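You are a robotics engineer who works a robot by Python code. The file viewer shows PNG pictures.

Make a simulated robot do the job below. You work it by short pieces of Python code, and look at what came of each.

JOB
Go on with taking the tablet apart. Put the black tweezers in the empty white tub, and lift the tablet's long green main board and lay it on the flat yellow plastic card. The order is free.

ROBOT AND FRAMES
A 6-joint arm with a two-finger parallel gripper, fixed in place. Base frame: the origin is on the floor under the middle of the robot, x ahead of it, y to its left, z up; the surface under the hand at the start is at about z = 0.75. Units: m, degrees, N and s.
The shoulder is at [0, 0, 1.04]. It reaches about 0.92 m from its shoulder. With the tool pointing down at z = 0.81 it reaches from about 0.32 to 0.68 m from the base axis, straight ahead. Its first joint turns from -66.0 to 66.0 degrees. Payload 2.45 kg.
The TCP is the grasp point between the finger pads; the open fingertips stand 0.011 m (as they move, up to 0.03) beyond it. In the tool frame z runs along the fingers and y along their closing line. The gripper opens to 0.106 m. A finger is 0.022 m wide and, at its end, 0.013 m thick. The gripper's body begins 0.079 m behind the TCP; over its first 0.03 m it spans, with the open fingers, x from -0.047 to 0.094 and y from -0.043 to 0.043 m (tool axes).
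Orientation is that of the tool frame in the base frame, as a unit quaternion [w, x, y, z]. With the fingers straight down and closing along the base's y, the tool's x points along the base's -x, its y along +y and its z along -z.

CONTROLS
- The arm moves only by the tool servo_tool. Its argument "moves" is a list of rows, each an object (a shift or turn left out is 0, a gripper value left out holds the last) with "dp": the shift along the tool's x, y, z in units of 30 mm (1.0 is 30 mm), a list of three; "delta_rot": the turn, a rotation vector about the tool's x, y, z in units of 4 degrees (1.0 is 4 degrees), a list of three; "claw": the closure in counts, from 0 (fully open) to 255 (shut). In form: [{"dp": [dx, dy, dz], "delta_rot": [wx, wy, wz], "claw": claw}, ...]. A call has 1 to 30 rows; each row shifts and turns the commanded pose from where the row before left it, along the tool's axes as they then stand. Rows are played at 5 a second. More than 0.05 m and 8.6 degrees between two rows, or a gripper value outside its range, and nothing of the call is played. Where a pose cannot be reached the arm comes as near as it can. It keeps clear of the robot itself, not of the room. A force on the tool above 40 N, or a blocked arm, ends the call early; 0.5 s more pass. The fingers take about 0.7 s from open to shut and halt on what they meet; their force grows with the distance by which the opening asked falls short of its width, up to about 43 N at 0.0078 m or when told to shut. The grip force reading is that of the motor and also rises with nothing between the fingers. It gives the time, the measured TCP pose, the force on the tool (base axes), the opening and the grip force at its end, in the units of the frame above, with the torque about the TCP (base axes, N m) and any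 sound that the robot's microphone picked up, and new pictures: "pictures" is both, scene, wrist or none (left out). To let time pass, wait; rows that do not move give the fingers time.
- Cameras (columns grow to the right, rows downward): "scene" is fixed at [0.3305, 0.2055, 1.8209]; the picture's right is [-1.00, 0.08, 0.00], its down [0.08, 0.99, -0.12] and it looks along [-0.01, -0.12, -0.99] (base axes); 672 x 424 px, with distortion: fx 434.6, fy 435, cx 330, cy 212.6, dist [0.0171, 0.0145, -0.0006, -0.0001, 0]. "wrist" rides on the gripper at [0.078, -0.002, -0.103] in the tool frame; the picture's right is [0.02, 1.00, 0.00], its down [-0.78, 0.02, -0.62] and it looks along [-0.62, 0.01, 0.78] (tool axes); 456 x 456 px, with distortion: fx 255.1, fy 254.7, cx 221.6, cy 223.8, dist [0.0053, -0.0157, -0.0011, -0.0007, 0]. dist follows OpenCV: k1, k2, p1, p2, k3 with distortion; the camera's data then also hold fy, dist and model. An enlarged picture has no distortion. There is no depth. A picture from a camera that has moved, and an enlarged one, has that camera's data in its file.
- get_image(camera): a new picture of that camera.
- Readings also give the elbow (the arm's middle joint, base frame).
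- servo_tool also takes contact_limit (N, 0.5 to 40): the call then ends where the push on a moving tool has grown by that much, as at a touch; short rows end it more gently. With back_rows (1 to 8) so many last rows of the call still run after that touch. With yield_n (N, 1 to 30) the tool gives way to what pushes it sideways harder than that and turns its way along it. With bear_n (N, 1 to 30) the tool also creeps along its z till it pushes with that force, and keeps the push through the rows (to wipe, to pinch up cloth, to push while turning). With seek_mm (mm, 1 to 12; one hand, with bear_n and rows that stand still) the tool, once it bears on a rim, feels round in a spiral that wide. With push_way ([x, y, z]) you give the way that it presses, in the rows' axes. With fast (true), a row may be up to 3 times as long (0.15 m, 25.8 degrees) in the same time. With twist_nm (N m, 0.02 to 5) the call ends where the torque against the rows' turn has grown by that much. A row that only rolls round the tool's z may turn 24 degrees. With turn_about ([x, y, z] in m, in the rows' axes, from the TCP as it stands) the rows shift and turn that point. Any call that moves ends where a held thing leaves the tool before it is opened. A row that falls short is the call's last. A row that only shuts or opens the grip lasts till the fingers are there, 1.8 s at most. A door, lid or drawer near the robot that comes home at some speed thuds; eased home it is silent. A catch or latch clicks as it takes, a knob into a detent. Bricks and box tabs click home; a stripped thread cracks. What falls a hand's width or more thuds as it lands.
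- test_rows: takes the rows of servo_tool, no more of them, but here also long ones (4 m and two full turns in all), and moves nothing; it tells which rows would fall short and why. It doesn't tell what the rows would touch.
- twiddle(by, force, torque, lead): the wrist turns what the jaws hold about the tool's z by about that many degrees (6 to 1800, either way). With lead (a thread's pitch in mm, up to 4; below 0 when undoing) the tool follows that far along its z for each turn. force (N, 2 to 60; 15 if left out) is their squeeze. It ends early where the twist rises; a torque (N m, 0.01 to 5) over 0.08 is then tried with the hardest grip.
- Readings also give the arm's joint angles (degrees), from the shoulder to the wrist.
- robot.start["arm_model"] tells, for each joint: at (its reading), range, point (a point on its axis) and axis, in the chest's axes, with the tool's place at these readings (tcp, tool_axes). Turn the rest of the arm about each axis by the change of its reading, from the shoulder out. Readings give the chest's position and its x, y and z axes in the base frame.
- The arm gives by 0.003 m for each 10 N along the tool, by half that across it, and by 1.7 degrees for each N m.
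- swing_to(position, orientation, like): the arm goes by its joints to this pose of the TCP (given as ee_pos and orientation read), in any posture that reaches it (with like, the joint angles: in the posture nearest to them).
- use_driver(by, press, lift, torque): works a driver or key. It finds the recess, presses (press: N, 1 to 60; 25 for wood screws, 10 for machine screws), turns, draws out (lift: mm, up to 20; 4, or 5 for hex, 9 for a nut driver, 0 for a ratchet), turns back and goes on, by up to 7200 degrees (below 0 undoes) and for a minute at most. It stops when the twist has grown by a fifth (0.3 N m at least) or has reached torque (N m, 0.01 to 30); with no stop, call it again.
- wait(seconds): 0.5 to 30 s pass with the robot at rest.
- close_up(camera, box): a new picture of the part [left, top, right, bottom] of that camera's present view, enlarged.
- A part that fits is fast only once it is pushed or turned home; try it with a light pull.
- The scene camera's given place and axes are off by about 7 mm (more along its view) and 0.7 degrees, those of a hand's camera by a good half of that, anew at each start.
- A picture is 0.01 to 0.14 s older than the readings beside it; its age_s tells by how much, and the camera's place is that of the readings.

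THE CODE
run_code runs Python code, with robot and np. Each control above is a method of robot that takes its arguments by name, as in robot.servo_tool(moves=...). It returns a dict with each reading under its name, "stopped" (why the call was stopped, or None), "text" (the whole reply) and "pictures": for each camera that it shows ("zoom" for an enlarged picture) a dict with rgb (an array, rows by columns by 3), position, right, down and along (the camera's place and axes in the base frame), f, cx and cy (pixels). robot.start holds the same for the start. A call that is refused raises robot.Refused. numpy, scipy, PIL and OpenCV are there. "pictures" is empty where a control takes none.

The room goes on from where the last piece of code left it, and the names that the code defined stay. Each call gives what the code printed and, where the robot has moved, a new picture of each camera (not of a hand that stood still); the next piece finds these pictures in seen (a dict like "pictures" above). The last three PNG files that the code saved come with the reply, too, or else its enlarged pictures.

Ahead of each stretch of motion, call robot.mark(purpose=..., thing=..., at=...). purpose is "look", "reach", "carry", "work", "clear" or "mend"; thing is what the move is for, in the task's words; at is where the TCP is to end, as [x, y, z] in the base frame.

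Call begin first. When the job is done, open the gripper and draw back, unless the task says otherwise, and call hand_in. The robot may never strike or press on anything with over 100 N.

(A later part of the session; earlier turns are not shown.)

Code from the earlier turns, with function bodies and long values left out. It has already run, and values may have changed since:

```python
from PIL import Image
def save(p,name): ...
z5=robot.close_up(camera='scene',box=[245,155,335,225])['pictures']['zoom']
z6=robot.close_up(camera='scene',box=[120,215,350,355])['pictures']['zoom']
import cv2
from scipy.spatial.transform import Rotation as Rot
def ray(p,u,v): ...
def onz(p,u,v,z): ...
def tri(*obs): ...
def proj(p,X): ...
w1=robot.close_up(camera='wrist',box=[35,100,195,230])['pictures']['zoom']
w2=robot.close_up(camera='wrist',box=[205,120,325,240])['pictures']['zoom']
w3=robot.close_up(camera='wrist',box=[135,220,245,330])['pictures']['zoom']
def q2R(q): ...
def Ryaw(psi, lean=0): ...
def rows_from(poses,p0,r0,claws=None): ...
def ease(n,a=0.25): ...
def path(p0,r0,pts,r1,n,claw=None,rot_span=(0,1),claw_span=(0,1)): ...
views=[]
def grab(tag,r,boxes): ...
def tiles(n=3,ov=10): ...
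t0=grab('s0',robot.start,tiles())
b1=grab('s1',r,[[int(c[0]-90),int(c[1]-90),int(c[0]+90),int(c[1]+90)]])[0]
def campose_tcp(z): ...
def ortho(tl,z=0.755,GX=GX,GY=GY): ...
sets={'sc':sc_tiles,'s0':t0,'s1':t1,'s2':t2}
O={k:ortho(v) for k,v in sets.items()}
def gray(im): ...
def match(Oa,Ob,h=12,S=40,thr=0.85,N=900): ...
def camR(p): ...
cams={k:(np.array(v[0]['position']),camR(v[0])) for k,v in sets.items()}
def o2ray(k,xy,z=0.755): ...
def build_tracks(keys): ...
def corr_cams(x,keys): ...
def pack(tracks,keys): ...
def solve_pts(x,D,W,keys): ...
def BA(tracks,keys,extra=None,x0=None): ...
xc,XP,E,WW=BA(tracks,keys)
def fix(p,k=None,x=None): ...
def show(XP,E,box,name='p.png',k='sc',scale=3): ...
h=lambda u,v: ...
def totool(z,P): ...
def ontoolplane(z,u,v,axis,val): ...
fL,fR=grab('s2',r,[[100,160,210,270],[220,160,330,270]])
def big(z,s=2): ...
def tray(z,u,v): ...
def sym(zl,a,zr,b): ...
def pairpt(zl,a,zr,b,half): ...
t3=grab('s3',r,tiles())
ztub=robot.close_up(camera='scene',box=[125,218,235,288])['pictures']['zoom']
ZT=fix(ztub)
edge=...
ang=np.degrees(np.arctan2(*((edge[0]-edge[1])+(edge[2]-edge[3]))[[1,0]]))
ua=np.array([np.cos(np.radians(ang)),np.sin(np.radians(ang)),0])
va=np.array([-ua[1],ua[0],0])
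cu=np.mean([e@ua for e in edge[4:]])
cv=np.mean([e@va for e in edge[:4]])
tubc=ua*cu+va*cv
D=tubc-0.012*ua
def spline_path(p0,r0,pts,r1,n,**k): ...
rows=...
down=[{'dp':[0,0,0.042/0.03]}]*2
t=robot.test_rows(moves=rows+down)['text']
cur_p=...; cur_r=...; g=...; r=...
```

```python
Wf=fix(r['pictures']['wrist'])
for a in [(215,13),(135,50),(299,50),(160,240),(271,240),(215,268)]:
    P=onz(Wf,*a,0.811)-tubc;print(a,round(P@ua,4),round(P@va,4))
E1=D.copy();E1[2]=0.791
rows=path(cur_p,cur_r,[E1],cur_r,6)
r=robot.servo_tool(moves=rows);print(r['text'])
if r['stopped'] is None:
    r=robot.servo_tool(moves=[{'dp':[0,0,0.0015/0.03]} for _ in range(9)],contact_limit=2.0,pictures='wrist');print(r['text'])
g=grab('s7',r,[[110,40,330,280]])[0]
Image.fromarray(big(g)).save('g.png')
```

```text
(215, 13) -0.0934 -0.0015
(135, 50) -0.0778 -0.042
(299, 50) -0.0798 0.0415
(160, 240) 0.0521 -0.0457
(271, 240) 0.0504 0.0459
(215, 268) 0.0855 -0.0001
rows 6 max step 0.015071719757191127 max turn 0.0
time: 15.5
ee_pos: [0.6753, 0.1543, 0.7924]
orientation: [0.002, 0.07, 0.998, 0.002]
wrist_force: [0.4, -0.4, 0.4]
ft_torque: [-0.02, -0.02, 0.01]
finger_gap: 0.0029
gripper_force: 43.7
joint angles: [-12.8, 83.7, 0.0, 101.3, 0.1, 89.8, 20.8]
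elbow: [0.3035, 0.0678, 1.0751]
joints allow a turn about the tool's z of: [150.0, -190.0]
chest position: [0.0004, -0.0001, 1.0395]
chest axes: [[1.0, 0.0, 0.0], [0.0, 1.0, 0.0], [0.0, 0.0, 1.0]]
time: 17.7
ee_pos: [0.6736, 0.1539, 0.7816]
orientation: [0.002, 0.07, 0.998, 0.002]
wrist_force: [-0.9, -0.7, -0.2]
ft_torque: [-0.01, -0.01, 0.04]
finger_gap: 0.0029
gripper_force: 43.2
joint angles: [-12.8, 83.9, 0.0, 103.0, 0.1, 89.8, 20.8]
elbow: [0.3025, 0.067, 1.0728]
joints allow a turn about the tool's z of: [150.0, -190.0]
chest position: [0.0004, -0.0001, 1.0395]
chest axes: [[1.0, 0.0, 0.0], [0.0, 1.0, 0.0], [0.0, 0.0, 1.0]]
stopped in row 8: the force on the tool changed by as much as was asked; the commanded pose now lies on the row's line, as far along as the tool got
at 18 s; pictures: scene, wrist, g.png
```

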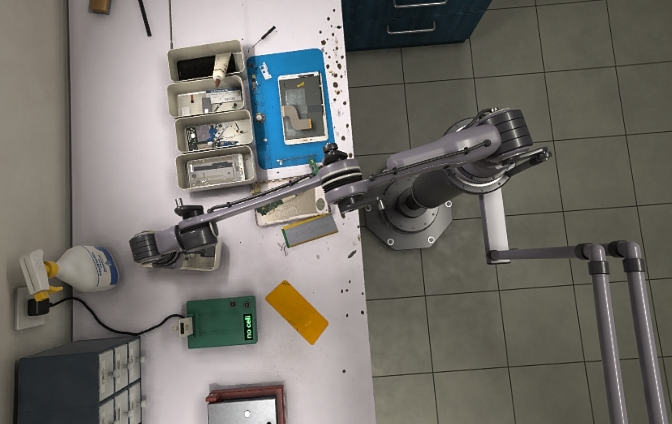

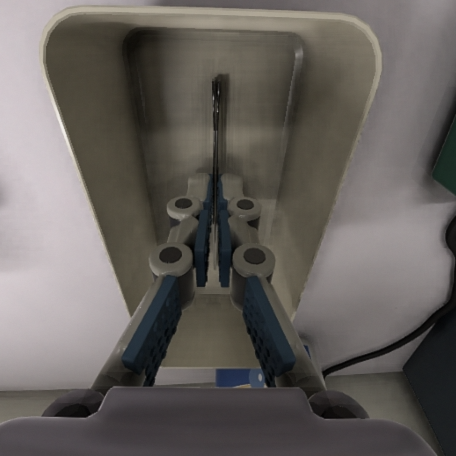

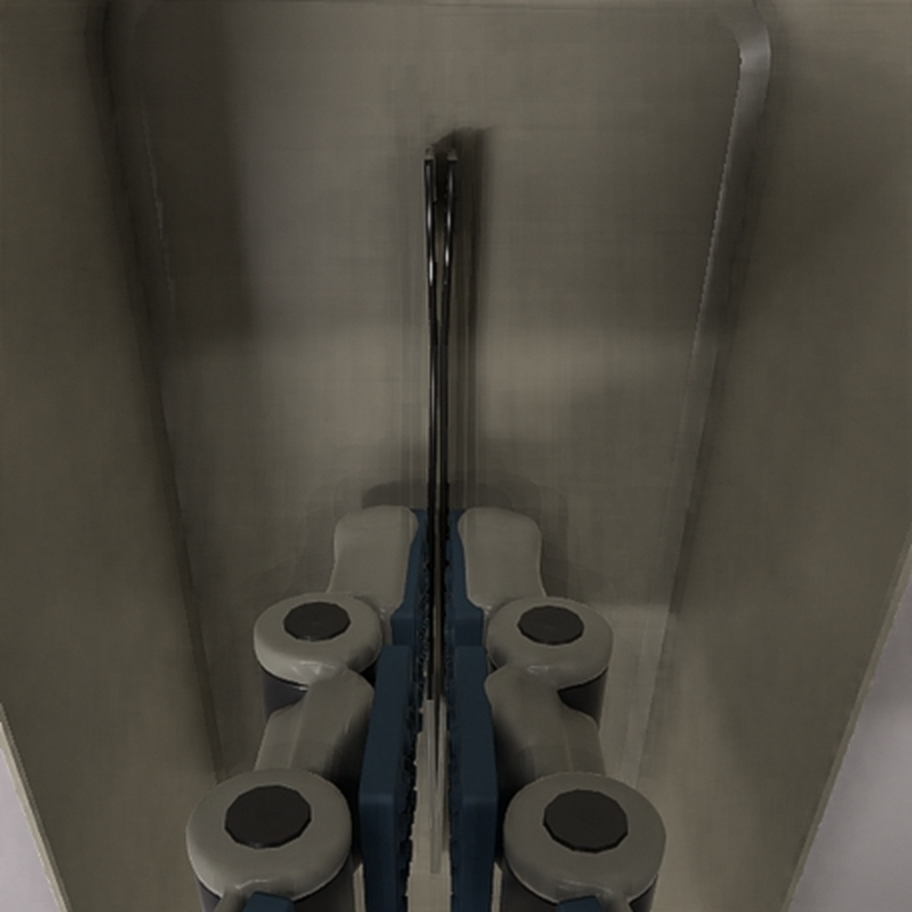

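```python
Z5=fix(z5);B1=fix(b1);W1=fix(w1,'s0')
pts={'A':((257,221),(211,302),(252,275)),'B':((331,184),(174,259),(207,245)),'C':((369,249),(215,238),(233,196)),'D':((295,288),(251,281),(283,226))}
SH={}
for k,(a,b,c) in pts.items():
    SH[k],e=tri((Z5,*a),(W1,*b),(B1,*c));print(k,SH[k],np.round(e,4))
shc=np.mean(list(SH.values()),0);dv=(SH['A']-SH['B'])+(SH['D']-SH['C']);psi_b=np.degrees(np.arctan2(dv[1],dv[0]));print(shc,psi_b)
cur_p=np.array([D[0]-0.0005,D[1],0.7815])
robot.mark(purpose='clear',thing='black tweezers',at=[float(D[0]),float(D[1]),0.86])
F=np.array([D[0]-0.003,D[1],0.862])
G=np.array([shc[0]+0.003,shc[1]+0.001,0.835])
up=path(cur_p,cur_r,[[cur_p[0],cur_p[1],0.84],[0.66,0.147,0.872],[0.56,0.097,0.875],[0.46,0.044,0.85],G],Ryaw(24.8),16,claw=(218,148),rot_span=(0.25,0.9),claw_span=(0.3,0.8))
print(robot.test_rows(moves=up)['text'])
r=robot.servo_tool(moves=[{'claw':240},{'claw':228},{'claw':218},{}],pictures='wrist');print(r['text'])
g=grab('s8',r,[[110,40,330,280]])[0]
Image.fromarray(big(g)).save('g.png')
```

```text
A [0.4533 0.0233 0.7635] [0.0007 0.002  0.002 ]
B [0.4215 0.0106 0.7654] [0.0004 0.0013 0.0016]
C [0.408  0.0373 0.7584] [0.0001 0.0002 0.0002]
D [0.4401 0.0512 0.755 ] [0.0008 0.0011 0.0003]
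[0.4307 0.0306 0.7606] 22.541965777523753
rows 16 max step 0.030555773992004806 max turn 3.8583000934405822
every row is in reach
time: 18.6
ee_pos: [0.6736, 0.1539, 0.7816]
orientation: [0.002, 0.07, 0.998, 0.002]
wrist_force: [-0.7, -0.4, 0.8]
mean force: [-0.13, 0.09, -0.15]
ft_torque: [-0.02, 0.01, 0.01]
finger_gap: 0.0151
gripper_force: 0.0
joint angles: [-12.8, 83.9, 0.0, 103.0, 0.1, 89.8, 20.8]
elbow: [0.3025, 0.067, 1.0728]
joints allow a turn about the tool's z of: [150.0, -190.0]
chest position: [0.0004, -0.0001, 1.0395]
chest axes: [[1.0, 0.0, 0.0], [0.0, 1.0, 0.0], [0.0, 0.0, 1.0]]
at 19 s; pictures: scene, wrist, g.png
```

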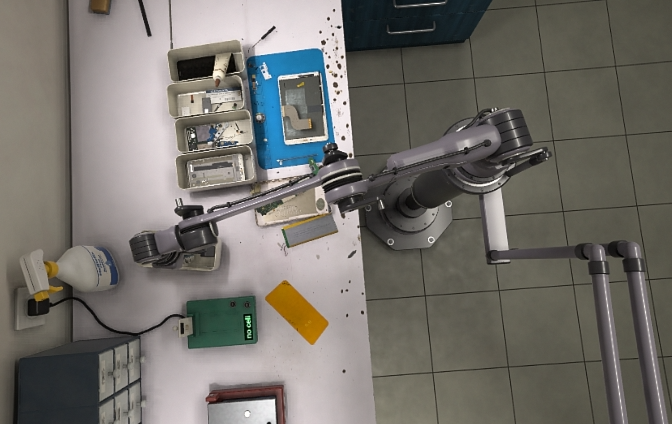

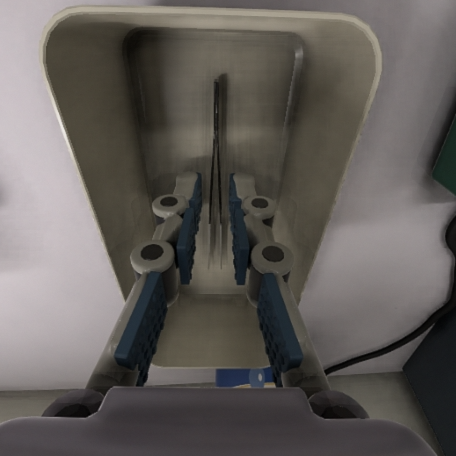

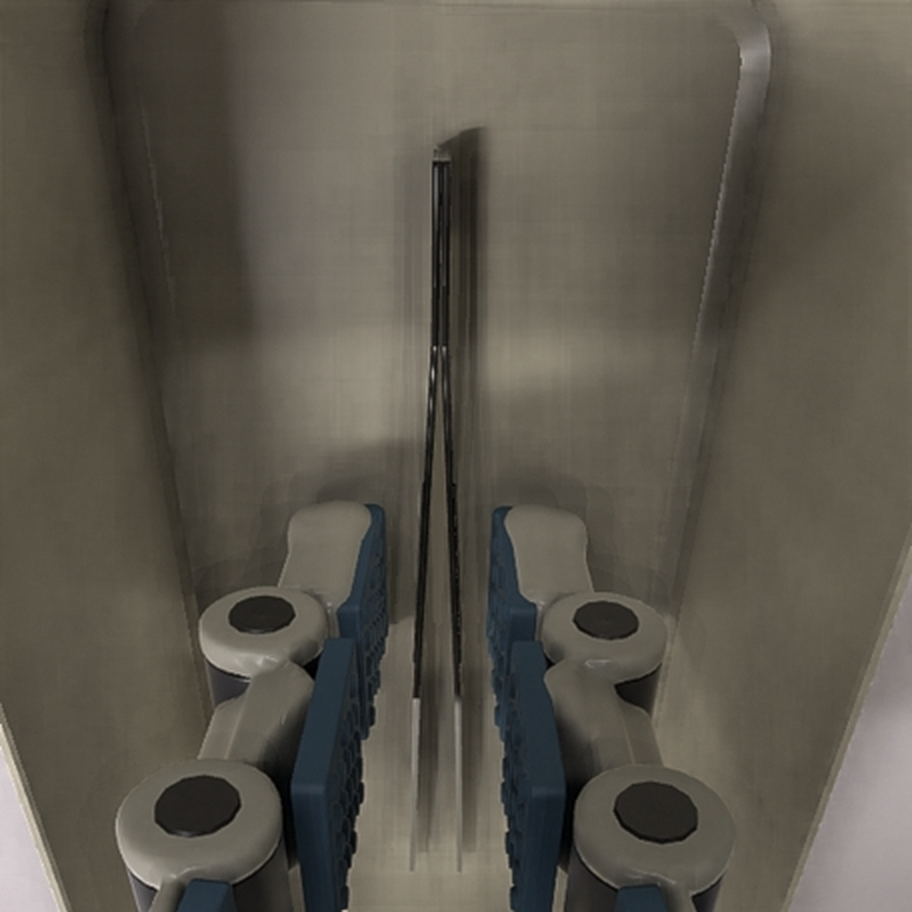

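```python
F=np.array([cur_p[0]-0.002,cur_p[1],0.858])
r=robot.servo_tool(moves=path(cur_p,cur_r,[F],cur_r,5));print(r['text'])
cur_p=F.copy()
if r['stopped'] is None:
    robot.mark(purpose='reach',thing='long green main board',at=[0.434,0.032,0.78])
    G=np.array([0.434,0.032,0.83])
    rows=path(cur_p,cur_r,[[0.62,0.128,0.87],[0.53,0.082,0.868],[0.455,0.043,0.848],G],Ryaw(24.8),11,claw=(218,148),rot_span=(0.0,0.9),claw_span=(0.15,0.8))
    r=robot.servo_tool(moves=rows,pictures='both');print(r['text'])
    cur_p=G.copy();cur_r=Ryaw(24.8)
    t9=grab('s9',r,tiles())
    g9=grab('s9',r,[[130,50,310,230],[160,90,280,210]])
    Image.fromarray(big(g9[0])).save('g.png');Image.fromarray(big(g9[1])).save('g2.png')
    zt=robot.close_up(camera='scene',box=[125,218,235,288])['pictures']['zoom'];save(zt,'tub.png')
```

```text
rows 5 max step 0.01870346798930608 max turn 0.0
time: 20.1
ee_pos: [0.6725, 0.1525, 0.8589]
orientation: [0.002, 0.07, 0.998, 0.002]
wrist_force: [-0.8, -0.5, -0.2]
ft_torque: [0.01, 0.02, -0.01]
finger_gap: 0.0151
gripper_force: 0.0
joint angles: [-12.7, 75.5, 0.0, 96.5, 0.1, 89.8, 20.7]
elbow: [0.2964, 0.0657, 1.118]
joints allow a turn about the tool's z of: [150.0, -190.0]
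chest position: [0.0004, -0.0001, 1.0395]
chest axes: [[1.0, 0.0, 0.0], [0.0, 1.0, 0.0], [0.0, 0.0, 1.0]]
rows 11 max step 0.03170083020980417 max turn 4.053163734523441
time: 22.6
ee_pos: [0.4307, 0.033, 0.83]
orientation: [0.004, -0.216, 0.976, 0.003]
wrist_force: [-0.4, -0.7, 0.0]
ft_torque: [0.01, -0.01, 0.0]
finger_gap: 0.0437
gripper_force: 0.0
joint angles: [-4.1, 34.1, 0.0, 147.2, 0.3, 89.5, -20.7]
elbow: [0.1738, 0.0105, 1.2975]
joints allow a turn about the tool's z of: [190.0, -150.0]
chest position: [0.0004, -0.0001, 1.0395]
chest axes: [[1.0, 0.0, 0.0], [0.0, 1.0, 0.0], [0.0, 0.0, 1.0]]
at 23 s; pictures: scene, wrist, g.png, g2.png, tub.png
```

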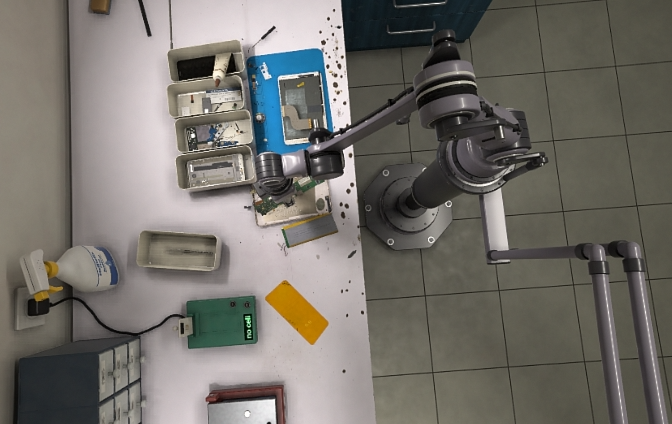

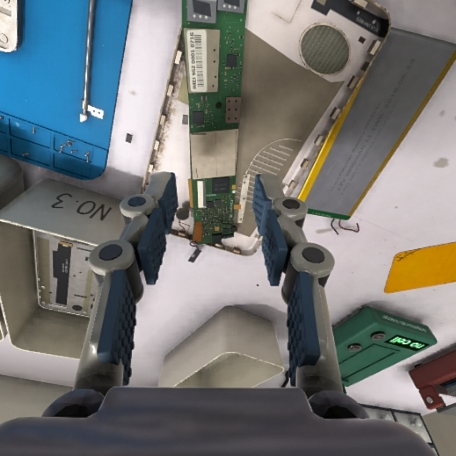

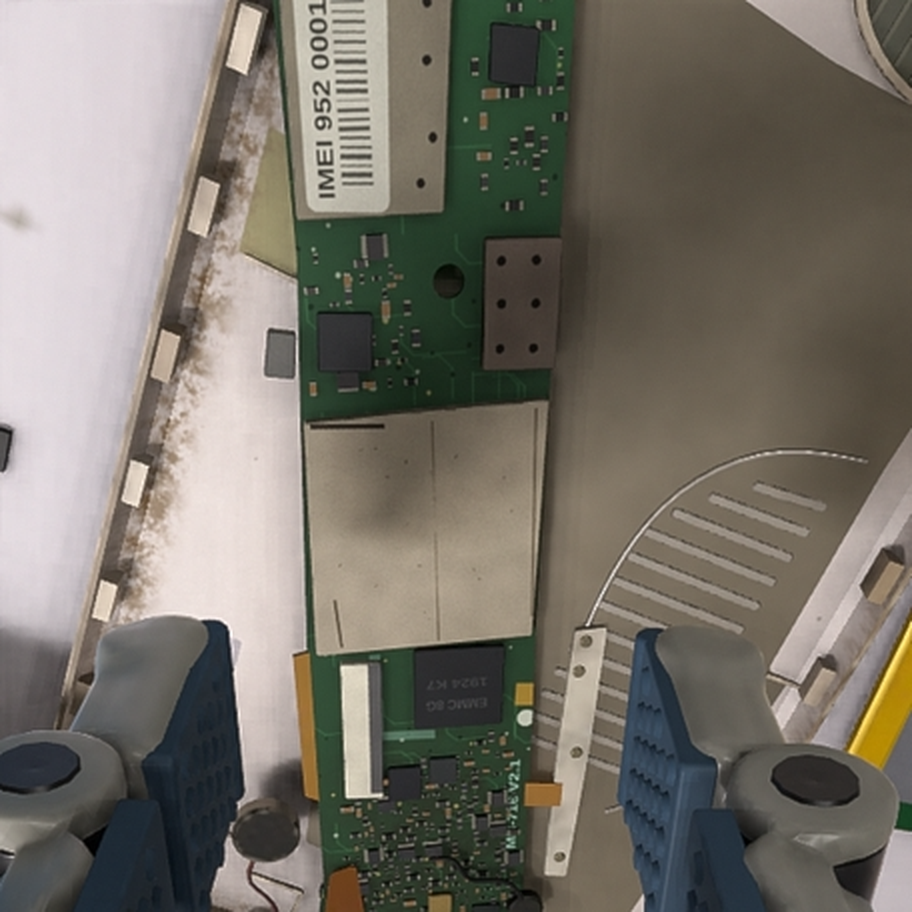

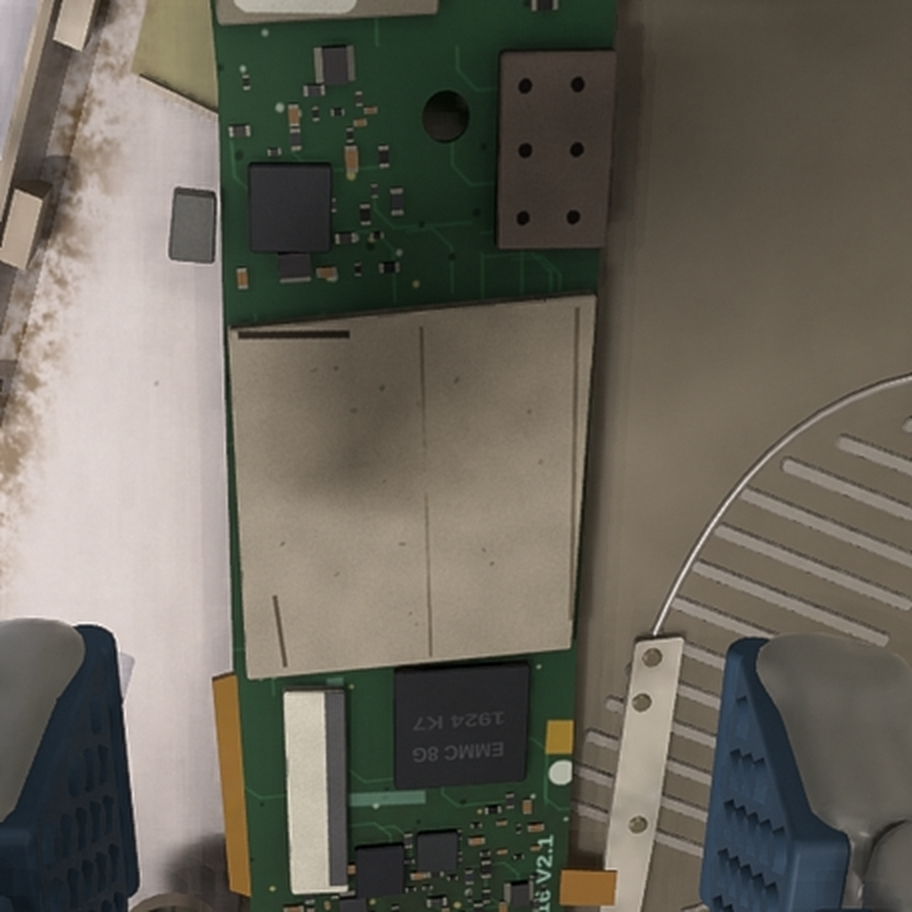

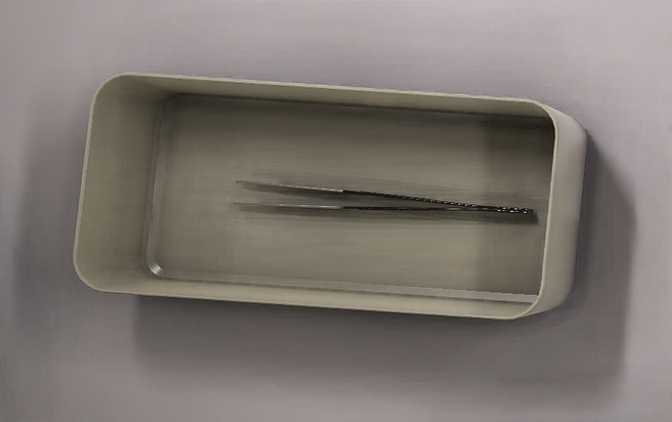

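```python
sets['s9']=t9+g9[:0];sets['s3']=t3
for k in ('s9','s3'):
    O[k]=ortho(sets[k]);cams[k]=(np.array(sets[k][0]['position']),camR(sets[k][0]))
keys=['sc','s0','s1','s2','s3','s9']
tracks=build_tracks(keys)
x0=np.r_[xc,np.zeros(12)]
xc,XP,E,WW=BA(tracks,keys,x0=x0)
show(XP,E,(0.35,0.53,-0.04,0.11),'p2.png',k='s9',scale=3)
G0,G1=[fix(z) for z in g9];Z5=fix(z5);B1=fix(b1);W1=fix(w1,'s0')
Image.fromarray(big(b1)).save('b1.png')
```

```text
sc 328 220
s0 333 152
s1 439 276
s2 143 114
s3 141 114
s9 149 81
median res 0.43635807627194745 inl 1352 1533
scene [ 1.6558 -1.2487 -3.2499] [-0.7134 -0.3072 -0.4053] sd [2.5598 2.3758 2.4195] [0.1234 0.1361 0.0913]
wrist [2.814  1.6583 1.1758] [0.2802 0.2729 0.027 ] sd [0.2934 1.4634 1.8141] [0.0636 0.0607 0.0818]
pose [[ 0.      0.      0.      0.      0.      0.    ]
 [-0.4459 -0.604  -1.4005 -0.0127  0.9585  0.6801]
 [ 0.9055  1.2463  1.9878  1.1309 -0.8372 -1.6709]
 [ 0.8241 -0.4512 -0.8409 -0.1825 -0.0245 -0.6291]
 [-1.3782  0.0412  0.2068 -0.3782  0.4166  1.0281]
 [ 0.127  -0.215   0.0566 -0.7407 -0.4338  0.6806]]
at 23 s; pictures: p2.png, b1.png
```

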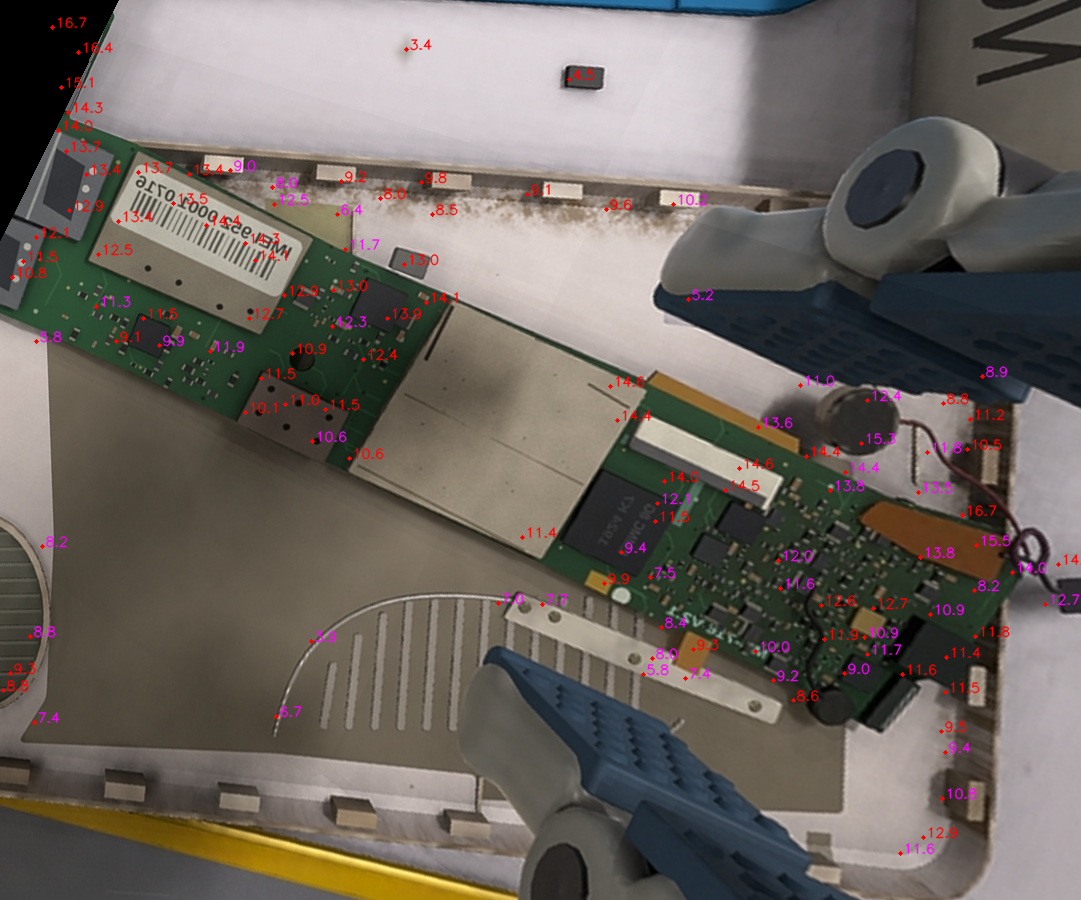

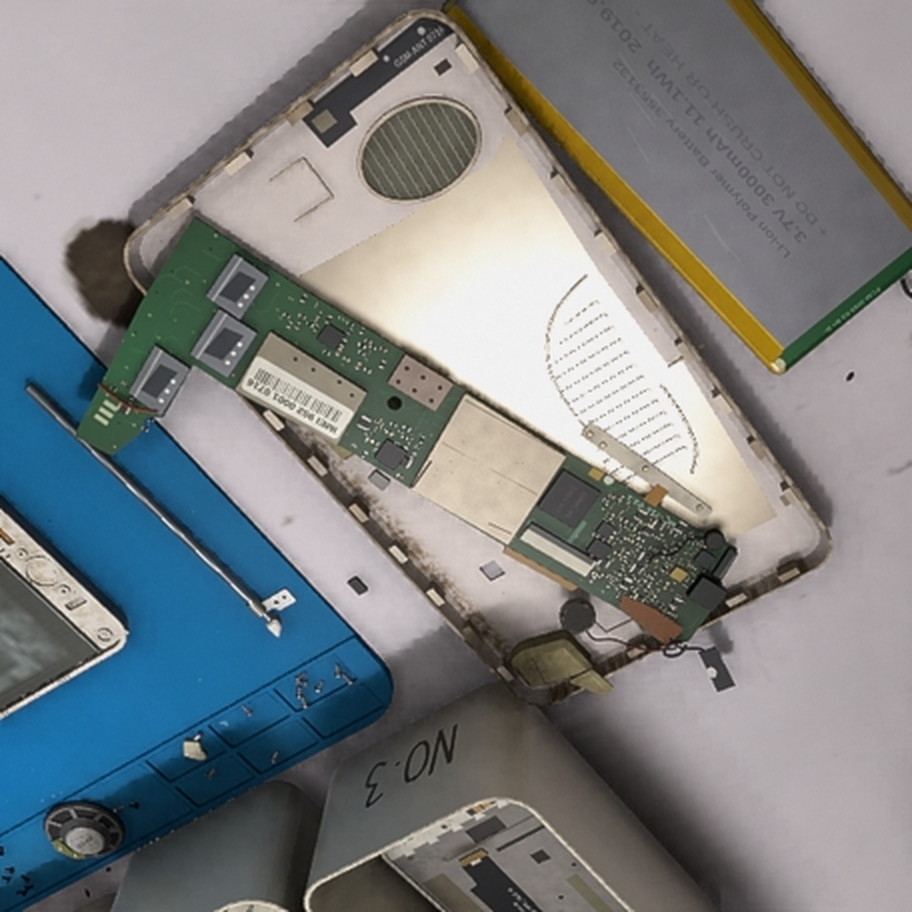

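```python
S={}
def vw(tag,i=0): return [v for v in views if v['tag']==tag][i]
caps=[(0.0029,vw('s6'),(317,621),vw('s6'),(551,624)),(0.0151,vw('s8'),(262,614),vw('s8'),(605,620)),(0.0191,vw('s4'),(97,593),vw('s4'),(740,603)),(0.0327,fL,(408,336),fR,(1403-912,353)),(0.0437,g9[0],(38,766),g9[0],(815,778)),(0.1061,t0[3],(263,444),t0[5],(1386-912,470))]
for gp,zl,a,zr,b in caps:
    ol,dl,orr,dr=sym(zl,a,zr,b)
    L=ol+dl*(0.0123-ol[0])/dl[0];R_=orr+dr*(0.0123-orr[0])/dr[0]
    print(gp,L,R_,'c',round((R_[1]-L[1]-gp)/2,4),'mid',round((R_[1]+L[1])/2,4))
def onplane(p,u,v,P0,n):
    o,d=ray(p,u,v);return o+d*((P0-o)@n)/(d@n)
for nm,a,b in [('B',(230,327),(414,486)),('C',(596,295),(466,393)),('D',(571,647),(565,453)),('A',(248,678),(505,547)),('hole',(445,116),(395,403)),('dot',(560,772),(608,481))]:
    S[nm],e=tri((G1,*h(*a)),(B1,*h(*b)));print(nm,S[nm],np.round(e,4))
ub=np.array([np.cos(np.radians(24.8)),np.sin(np.radians(24.8)),0]);vb=np.array([-ub[1],ub[0],0])
nb=np.array([0,0,1.])*np.cos(np.radians(6.8))+vb*np.sin(np.radians(6.8))
P0=np.array([0.431,0.030,0.7612])
EL=[onplane(G0,*h(*a),P0,nb) for a in [(274,5),(297,280),(302,410),(311,640),(322,850)]]
ER=[onplane(G0,*h(*a),P0,nb) for a in [(576,5),(563,225),(552,385),(536,640),(527,815)]]
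for P in EL+ER: print(P,round((P-P0)@ub,4),round((P-P0)@vb,4))
print('shield', [(k,round((S[k]-P0)@ub,4),round((S[k]-P0)@vb,4)) for k in 'ABCD'])
for a in [(247,40),(205,205),(165,355),(135,483),(105,600)]:
    P=onz(G0,*h(*a),0.7595);print('rim',round((P-P0)@ub,4),round((P-P0)@vb,4))
print('strip',[(round((P-P0)@ub,4),round((P-P0)@vb,4)) for P in [onz(G0,*h(577,629),.7577),onz(G0,*h(606,628),.7577)]])
print('grey',[(round((P-P0)@ub,4),round((P-P0)@vb,4)) for P in [onz(G0,*h(265,376),.763),onz(G0,*h(294,378),.763)]])
```

```text
0.0029 [ 0.0123 -0.0145 -0.0084] [ 0.0123  0.0131 -0.0081] c 0.0124 mid -0.0007
0.0151 [ 0.0123 -0.0212 -0.0071] [ 0.0123  0.0197 -0.0071] c 0.0129 mid -0.0007
0.0191 [ 0.0123 -0.023  -0.0069] [ 0.0123  0.0216 -0.0067] c 0.0128 mid -0.0007
0.0327 [ 0.0123 -0.03   -0.0067] [ 0.0123  0.0288 -0.0065] c 0.0131 mid -0.0006
0.0437 [ 0.0123 -0.0352 -0.0073] [ 0.0123  0.0341 -0.007 ] c 0.0128 mid -0.0005
0.1061 [ 0.0123 -0.0666 -0.026 ] [ 0.0123  0.0655 -0.0258] c 0.013 mid -0.0006
B [0.4229 0.0098 0.7617] [0.0003 0.0003]
C [0.4065 0.0375 0.7604] [0. 0.]
D [0.4371 0.0515 0.7603] [0.0005 0.0005]
A [0.4508 0.0234 0.7677] [0.0001 0.0001]
hole [0.3991 0.0193 0.7604] [0. 0.]
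dot [0.451  0.0575 0.7599] [0. 0.]
[ 0.3816 -0.0102  0.7631] -0.0617 -0.0158
[0.4066 0.0023 0.763 ] -0.0338 -0.0149
[0.421  0.0087 0.763 ] -0.018 -0.0151
[0.4514 0.0223 0.7631] 0.0153 -0.0156
[0.4864 0.0384 0.7631] 0.0538 -0.0156
[0.3672 0.0197 0.7591] -0.0622 0.0174
[0.3874 0.0292 0.7591] -0.0399 0.0175
[0.4048 0.0372 0.7591] -0.0207 0.0175
[0.4387 0.053  0.7591] 0.0167 0.0176
[0.4678 0.0669 0.759 ] 0.0489 0.0181
shield [('A', np.float64(0.0152), np.float64(-0.0143)), ('B', np.float64(-0.0158), np.float64(-0.015)), ('C', np.float64(-0.0191), np.float64(0.0171)), ('D', np.float64(0.0146), np.float64(0.017))]
rim -0.0581 -0.0195
rim -0.0411 -0.0259
rim -0.0235 -0.0328
rim -0.0064 -0.0389
rim 0.0113 -0.0456
strip [(np.float64(0.0154), np.float64(0.0238)), (np.float64(0.0152), np.float64(0.0281))]
grey [(np.float64(-0.0222), np.float64(-0.0196)), (np.float64(-0.0221), np.float64(-0.0159))]
at 23 s; pictures: none, as the robot has not moved
```

```python
TH=4.0
Rg=Rot.from_rotvec(-np.radians(TH)*ub)*Ryaw(24.9)
print(Rg.as_matrix())
H=P0+vb*0.0032+ub*0.001;H[2]=0.791
rows=path(cur_p,cur_r,[H],Rg,6,claw=(148,156),rot_span=(0,0.7),claw_span=(0,0.3))
for rw in rows: rw['claw']=156
robot.mark(purpose='reach',thing='long green main board',at=[float(H[0]),float(H[1]),0.782])
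r=robot.servo_tool(moves=rows,pictures='both');print(r['text']);print(H)
cur_p=H.copy();cur_r=Rg
g10=grab('s10',r,[[140,100,290,250]])[0]
Image.fromarray(big(g10)).save('g.png')
t10=grab('s10',r,tiles())
```

```text
[[-0.907  -0.42    0.0293]
 [-0.421   0.9048 -0.0633]
 [ 0.0001 -0.0698 -0.9976]]
rows 6 max step 0.007978505250989483 max turn 1.1642028587954714
time: 24.0
ee_pos: [0.4292, 0.0339, 0.7913]
orientation: [0.008, -0.216, 0.976, -0.034]
wrist_force: [-0.4, 0.1, 0.1]
ft_torque: [-0.01, 0.0, 0.02]
finger_gap: 0.0407
gripper_force: 0.1
joint angles: [-6.4, 40.5, 0.0, 154.7, -3.7, 88.6, -18.4]
elbow: [0.1995, 0.0233, 1.2763]
joints allow a turn about the tool's z of: [190.0, -150.0]
chest position: [0.0004, -0.0001, 1.0395]
chest axes: [[1.0, 0.0, 0.0], [0.0, 1.0, 0.0], [0.0, 0.0, 1.0]]
[0.4306 0.0333 0.791 ]
at 24 s; pictures: scene, wrist, g.png
```

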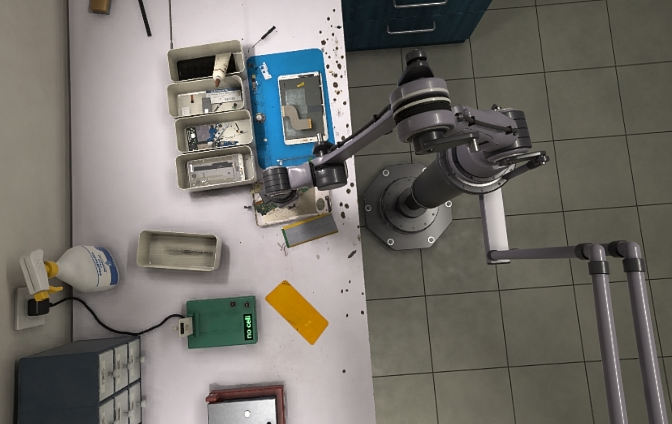

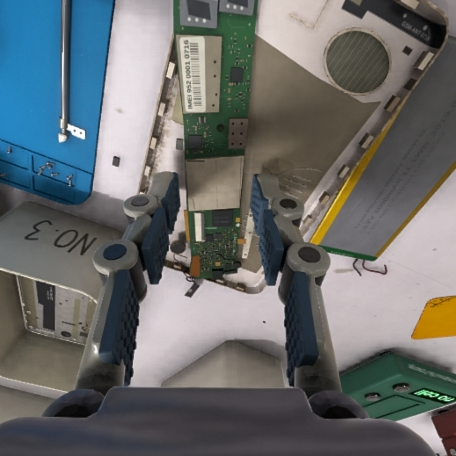

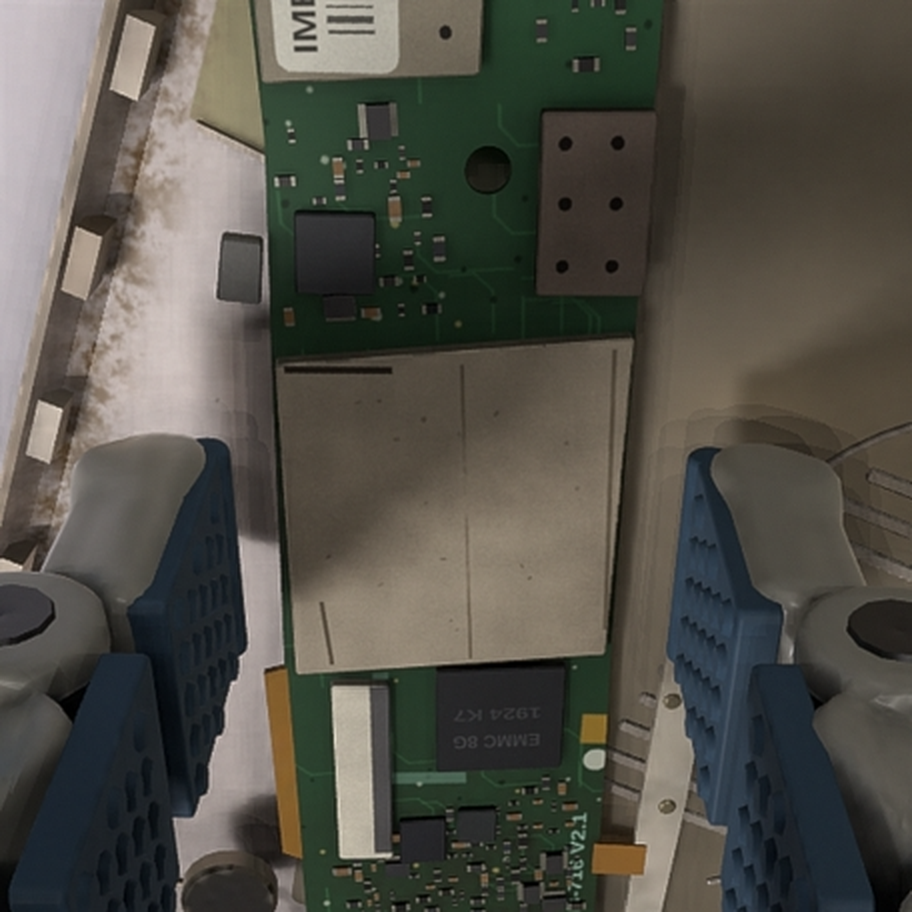

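```python
r=robot.servo_tool(moves=[{'dp':[0,0,0.002/0.03]}]*2+[{'dp':[0,0,0.001/0.03]} for _ in range(9)],contact_limit=2.0,pictures='wrist')
print(r['text'])
g11=grab('s11',r,[[140,100,290,250]])[0]
Image.fromarray(big(g11)).save('g.png')
```

```text
time: 26.3
ee_pos: [0.4294, 0.0329, 0.7827]
orientation: [0.008, -0.216, 0.976, -0.034]
wrist_force: [0.4, 0.6, 0.7]
ft_torque: [0.03, 0.0, -0.03]
finger_gap: 0.0407
gripper_force: 0.2
joint angles: [-6.3, 41.9, 0.0, 156.1, -3.6, 88.7, -18.6]
elbow: [0.2067, 0.0199, 1.2714]
joints allow a turn about the tool's z of: [190.0, -150.0]
chest position: [0.0004, -0.0001, 1.0395]
chest axes: [[1.0, 0.0, 0.0], [0.0, 1.0, 0.0], [0.0, 0.0, 1.0]]
stopped in row 9: the force on the tool changed by as much as was asked; the commanded pose now lies on the row's line, as far along as the tool got
at 26 s; pictures: scene, wrist, g.png
```

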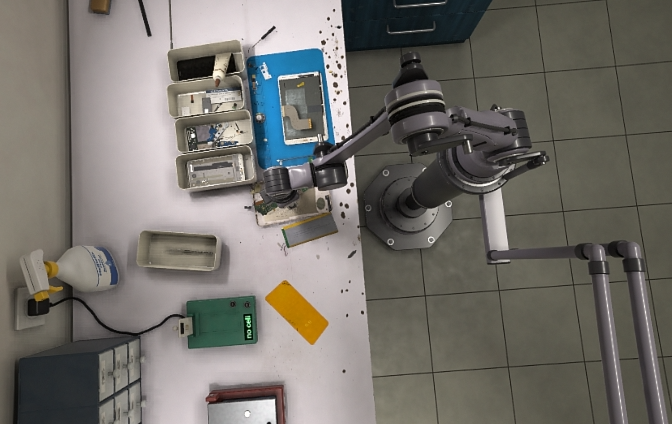

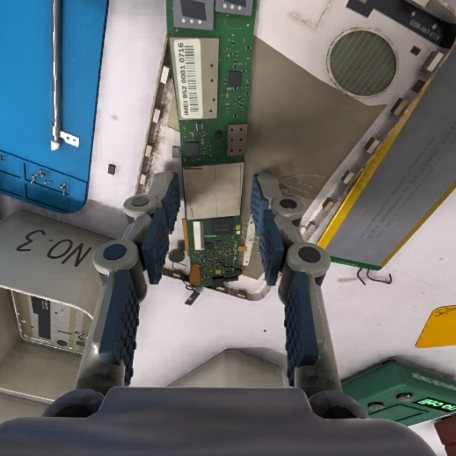

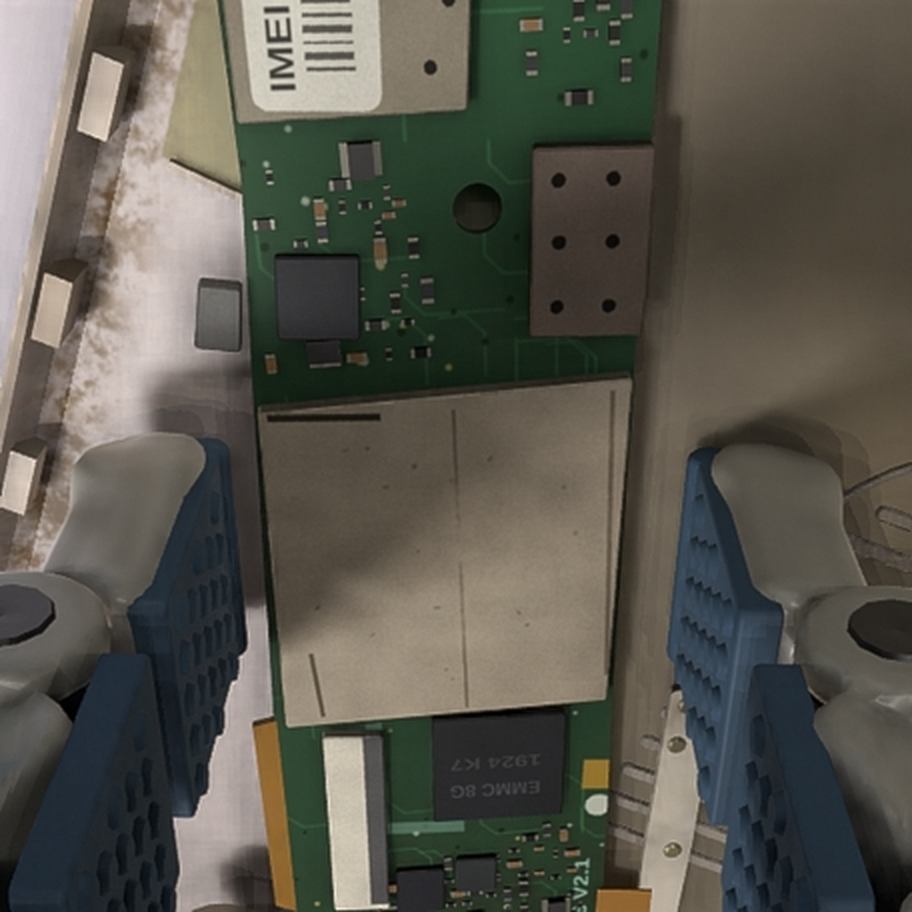

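```python
r=robot.servo_tool(moves=[{'claw':170},{'claw':184},{},{}],pictures='wrist')
print(r['text'])
g12=grab('s12',r,[[140,100,290,250]])[0]
Image.fromarray(big(g12)).save('g.png')
full12=r['pictures']['wrist']
```

```text
time: 27.4
ee_pos: [0.4294, 0.033, 0.7831]
orientation: [0.008, -0.215, 0.976, -0.033]
wrist_force: [0.7, -0.4, 1.1]
mean force: [-0.14, -0.22, 0.56]
ft_torque: [0.03, 0.0, 0.02]
finger_gap: 0.0331
gripper_force: 15.1
joint angles: [-6.2, 41.8, 0.0, 156.0, -3.6, 88.7, -18.6]
elbow: [0.2067, 0.0199, 1.2714]
joints allow a turn about the tool's z of: [190.0, -150.0]
chest position: [0.0004, -0.0001, 1.0395]
chest axes: [[1.0, 0.0, 0.0], [0.0, 1.0, 0.0], [0.0, 0.0, 1.0]]
at 27 s; pictures: scene, wrist, g.png
```

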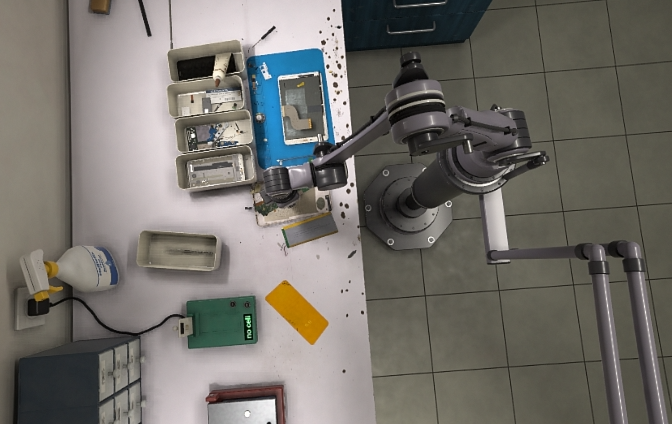

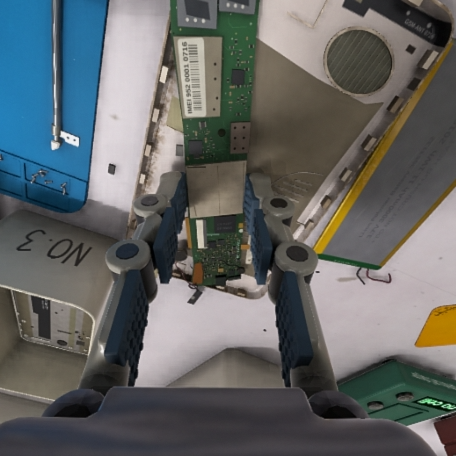

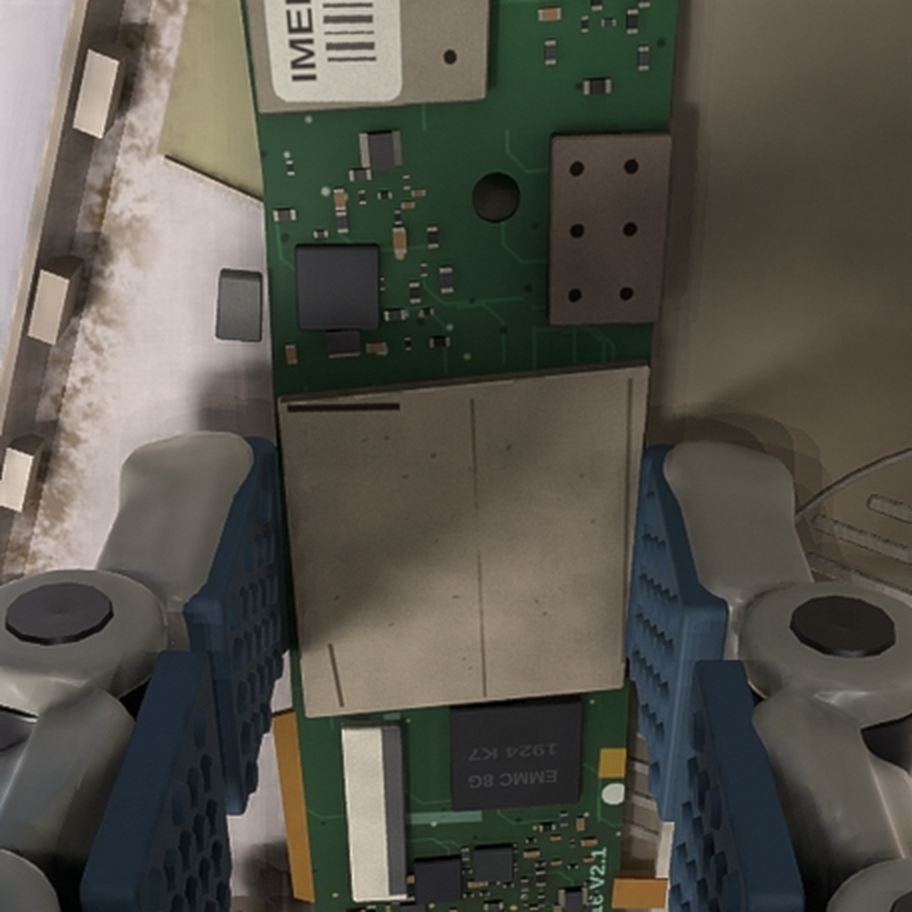

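```python
Z6=fix(z6);W2=fix(w2,'s0')
zc=robot.close_up(camera='scene',box=[250,270,345,355])['pictures']['zoom']
def cardrect(p,z):
    im=np.asarray(p['rgb']).astype('uint8');hsv=cv2.cvtColor(im,cv2.COLOR_RGB2HSV)
    m=((hsv[...,0]>12)&(hsv[...,0]<30)&(hsv[...,1]>150)).astype('uint8')
    cs,_=cv2.findContours(m,cv2.RETR_EXTERNAL,cv2.CHAIN_APPROX_NONE);c=max(cs,key=cv2.contourArea)[:,0]
    P=np.array([onz(p,float(u),float(v),z)[:2] for u,v in c[::3]])
    return cv2.minAreaRect((P*1000).astype('float32'))
print(cardrect(fix(zc),0.7535),cardrect(W2,0.7535))
cur_p=np.array([0.4305,0.0326,0.7825])
robot.mark(purpose='carry',thing='long green main board',at=[0.43,0.305,0.78])
L=cur_p+np.array([0,0.002,0.045])
r=robot.servo_tool(moves=path(cur_p,cur_r,[L],cur_r,7),pictures='both');print(r['text'])
cur_p=L.copy()
g13=grab('s13',r,[[140,100,290,250],[100,0,340,320]])
Image.fromarray(big(g13[0])).save('g.png');Image.fromarray(big(g13[1])).save('g2.png')
```

```text
((420.3152770996094, 317.296142578125), (68.48126220703125, 161.29881286621094), 42.05806350708008) ((420.6065368652344, 317.65191650390625), (68.51129150390625, 161.63539123535156), 41.83644104003906)
rows 7 max step 0.007863670804854872 max turn 0.0
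time: 29.1
ee_pos: [0.4294, 0.0349, 0.8274]
orientation: [0.008, -0.215, 0.976, -0.033]
wrist_force: [0.3, -0.1, -0.4]
ft_torque: [0.01, -0.03, -0.01]
finger_gap: 0.0331
gripper_force: 15.0
joint angles: [-6.4, 34.1, 0.0, 148.5, -3.6, 88.7, -18.4]
elbow: [0.1767, 0.0214, 1.2996]
joints allow a turn about the tool's z of: [190.0, -150.0]
chest position: [0.0004, -0.0001, 1.0395]
chest axes: [[1.0, 0.0, 0.0], [0.0, 1.0, 0.0], [0.0, 0.0, 1.0]]
at 29 s; pictures: scene, wrist, g.png, g2.png
```

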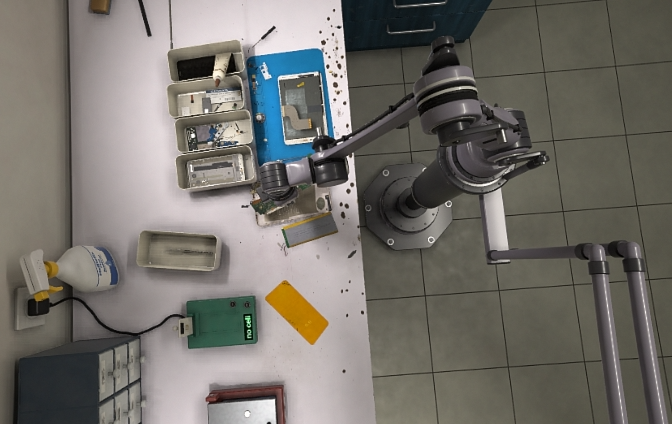

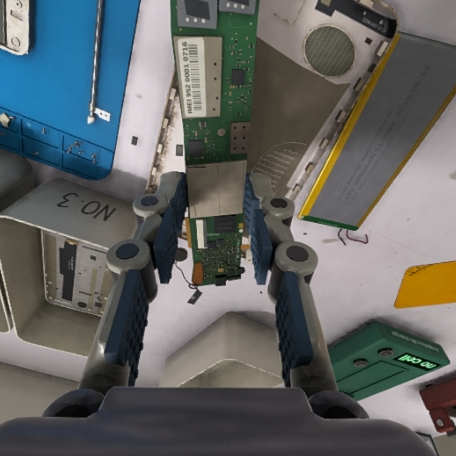

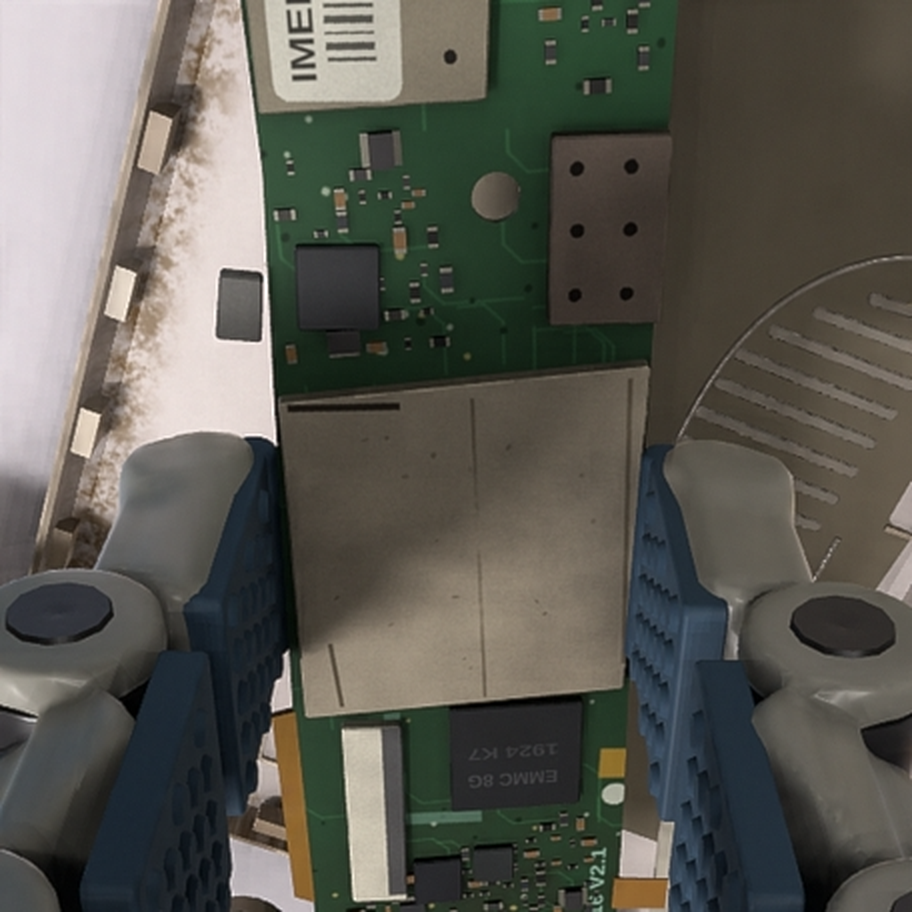

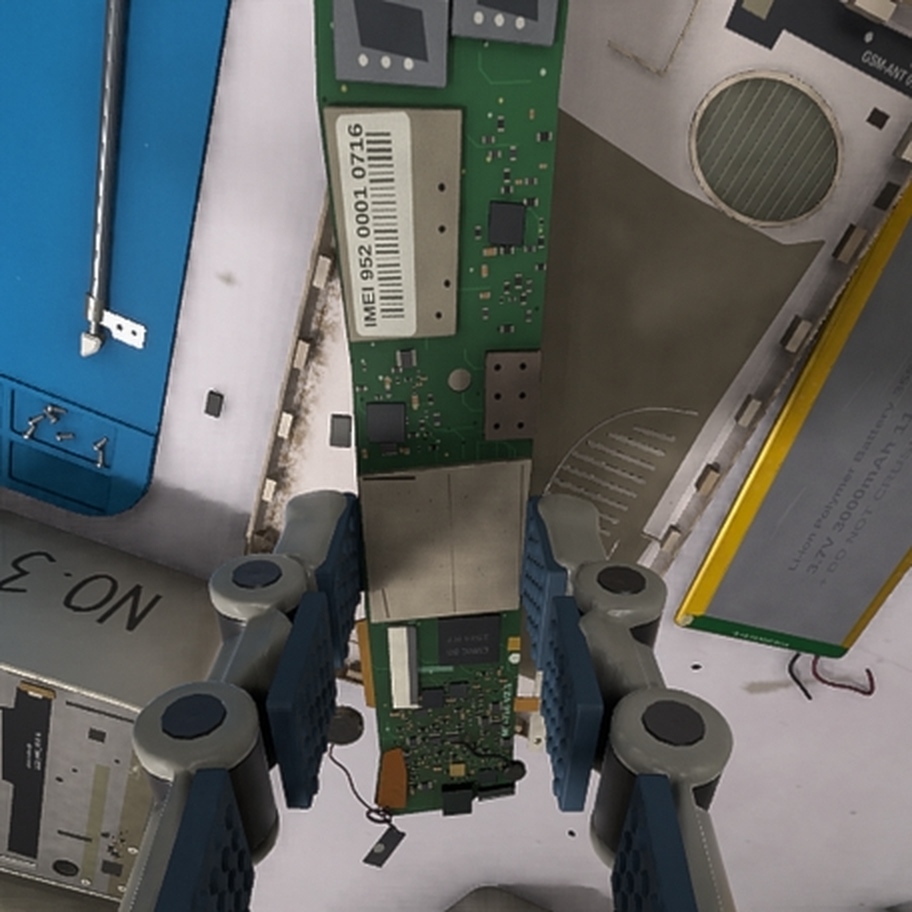

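```python
cc=np.array([0.4204,0.3174,0]);psi_c=-48.0
uc=np.array([np.cos(np.radians(psi_c)),np.sin(np.radians(psi_c)),0]);vc=np.array([-uc[1],uc[0],0])
M=cc+0.010*uc+0.002*vc;M[2]=0.79
rows=path(cur_p,cur_r,[[0.429,0.085,0.843],[0.428,0.18,0.843],[0.428,0.275,0.828],[M[0],M[1]-0.004,0.806],M],Ryaw(psi_c),17,rot_span=(0.1,0.88))
t=robot.test_rows(moves=rows)['text'];print(t)
if 'every row is in reach' in t:
    robot.mark(purpose='carry',thing='long green main board',at=[float(M[0]),float(M[1]),0.779])
    r=robot.servo_tool(moves=rows,pictures='both');print(r['text'])
    cur_p=M.copy();cur_r=Ryaw(psi_c)
    g14=grab('s14',r,[[140,100,290,250],[60,0,380,320]])
    Image.fromarray(big(g14[0])).save('g.png');Image.fromarray(big(g14[1])).save('g2.png')
```

```text
rows 17 max step 0.022186019166072133 max turn 6.727112648389114
every row is in reach
time: 32.8
ee_pos: [0.4256, 0.3122, 0.7913]
orientation: [0.001, 0.406, 0.914, 0.002]
wrist_force: [1.3, 0.3, -0.9]
ft_torque: [0.05, -0.03, -0.03]
finger_gap: 0.0331
gripper_force: 15.1
joint angles: [-36.2, 50.8, 0.0, 139.8, 0.0, 89.7, 84.0]
elbow: [0.1948, 0.1427, 1.2412]
joints allow a turn about the tool's z of: [80.0, -250.0]
chest position: [0.0004, -0.0001, 1.0395]
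chest axes: [[1.0, 0.0, 0.0], [0.0, 1.0, 0.0], [0.0, 0.0, 1.0]]
at 33 s; pictures: scene, wrist, g.png, g2.png
```

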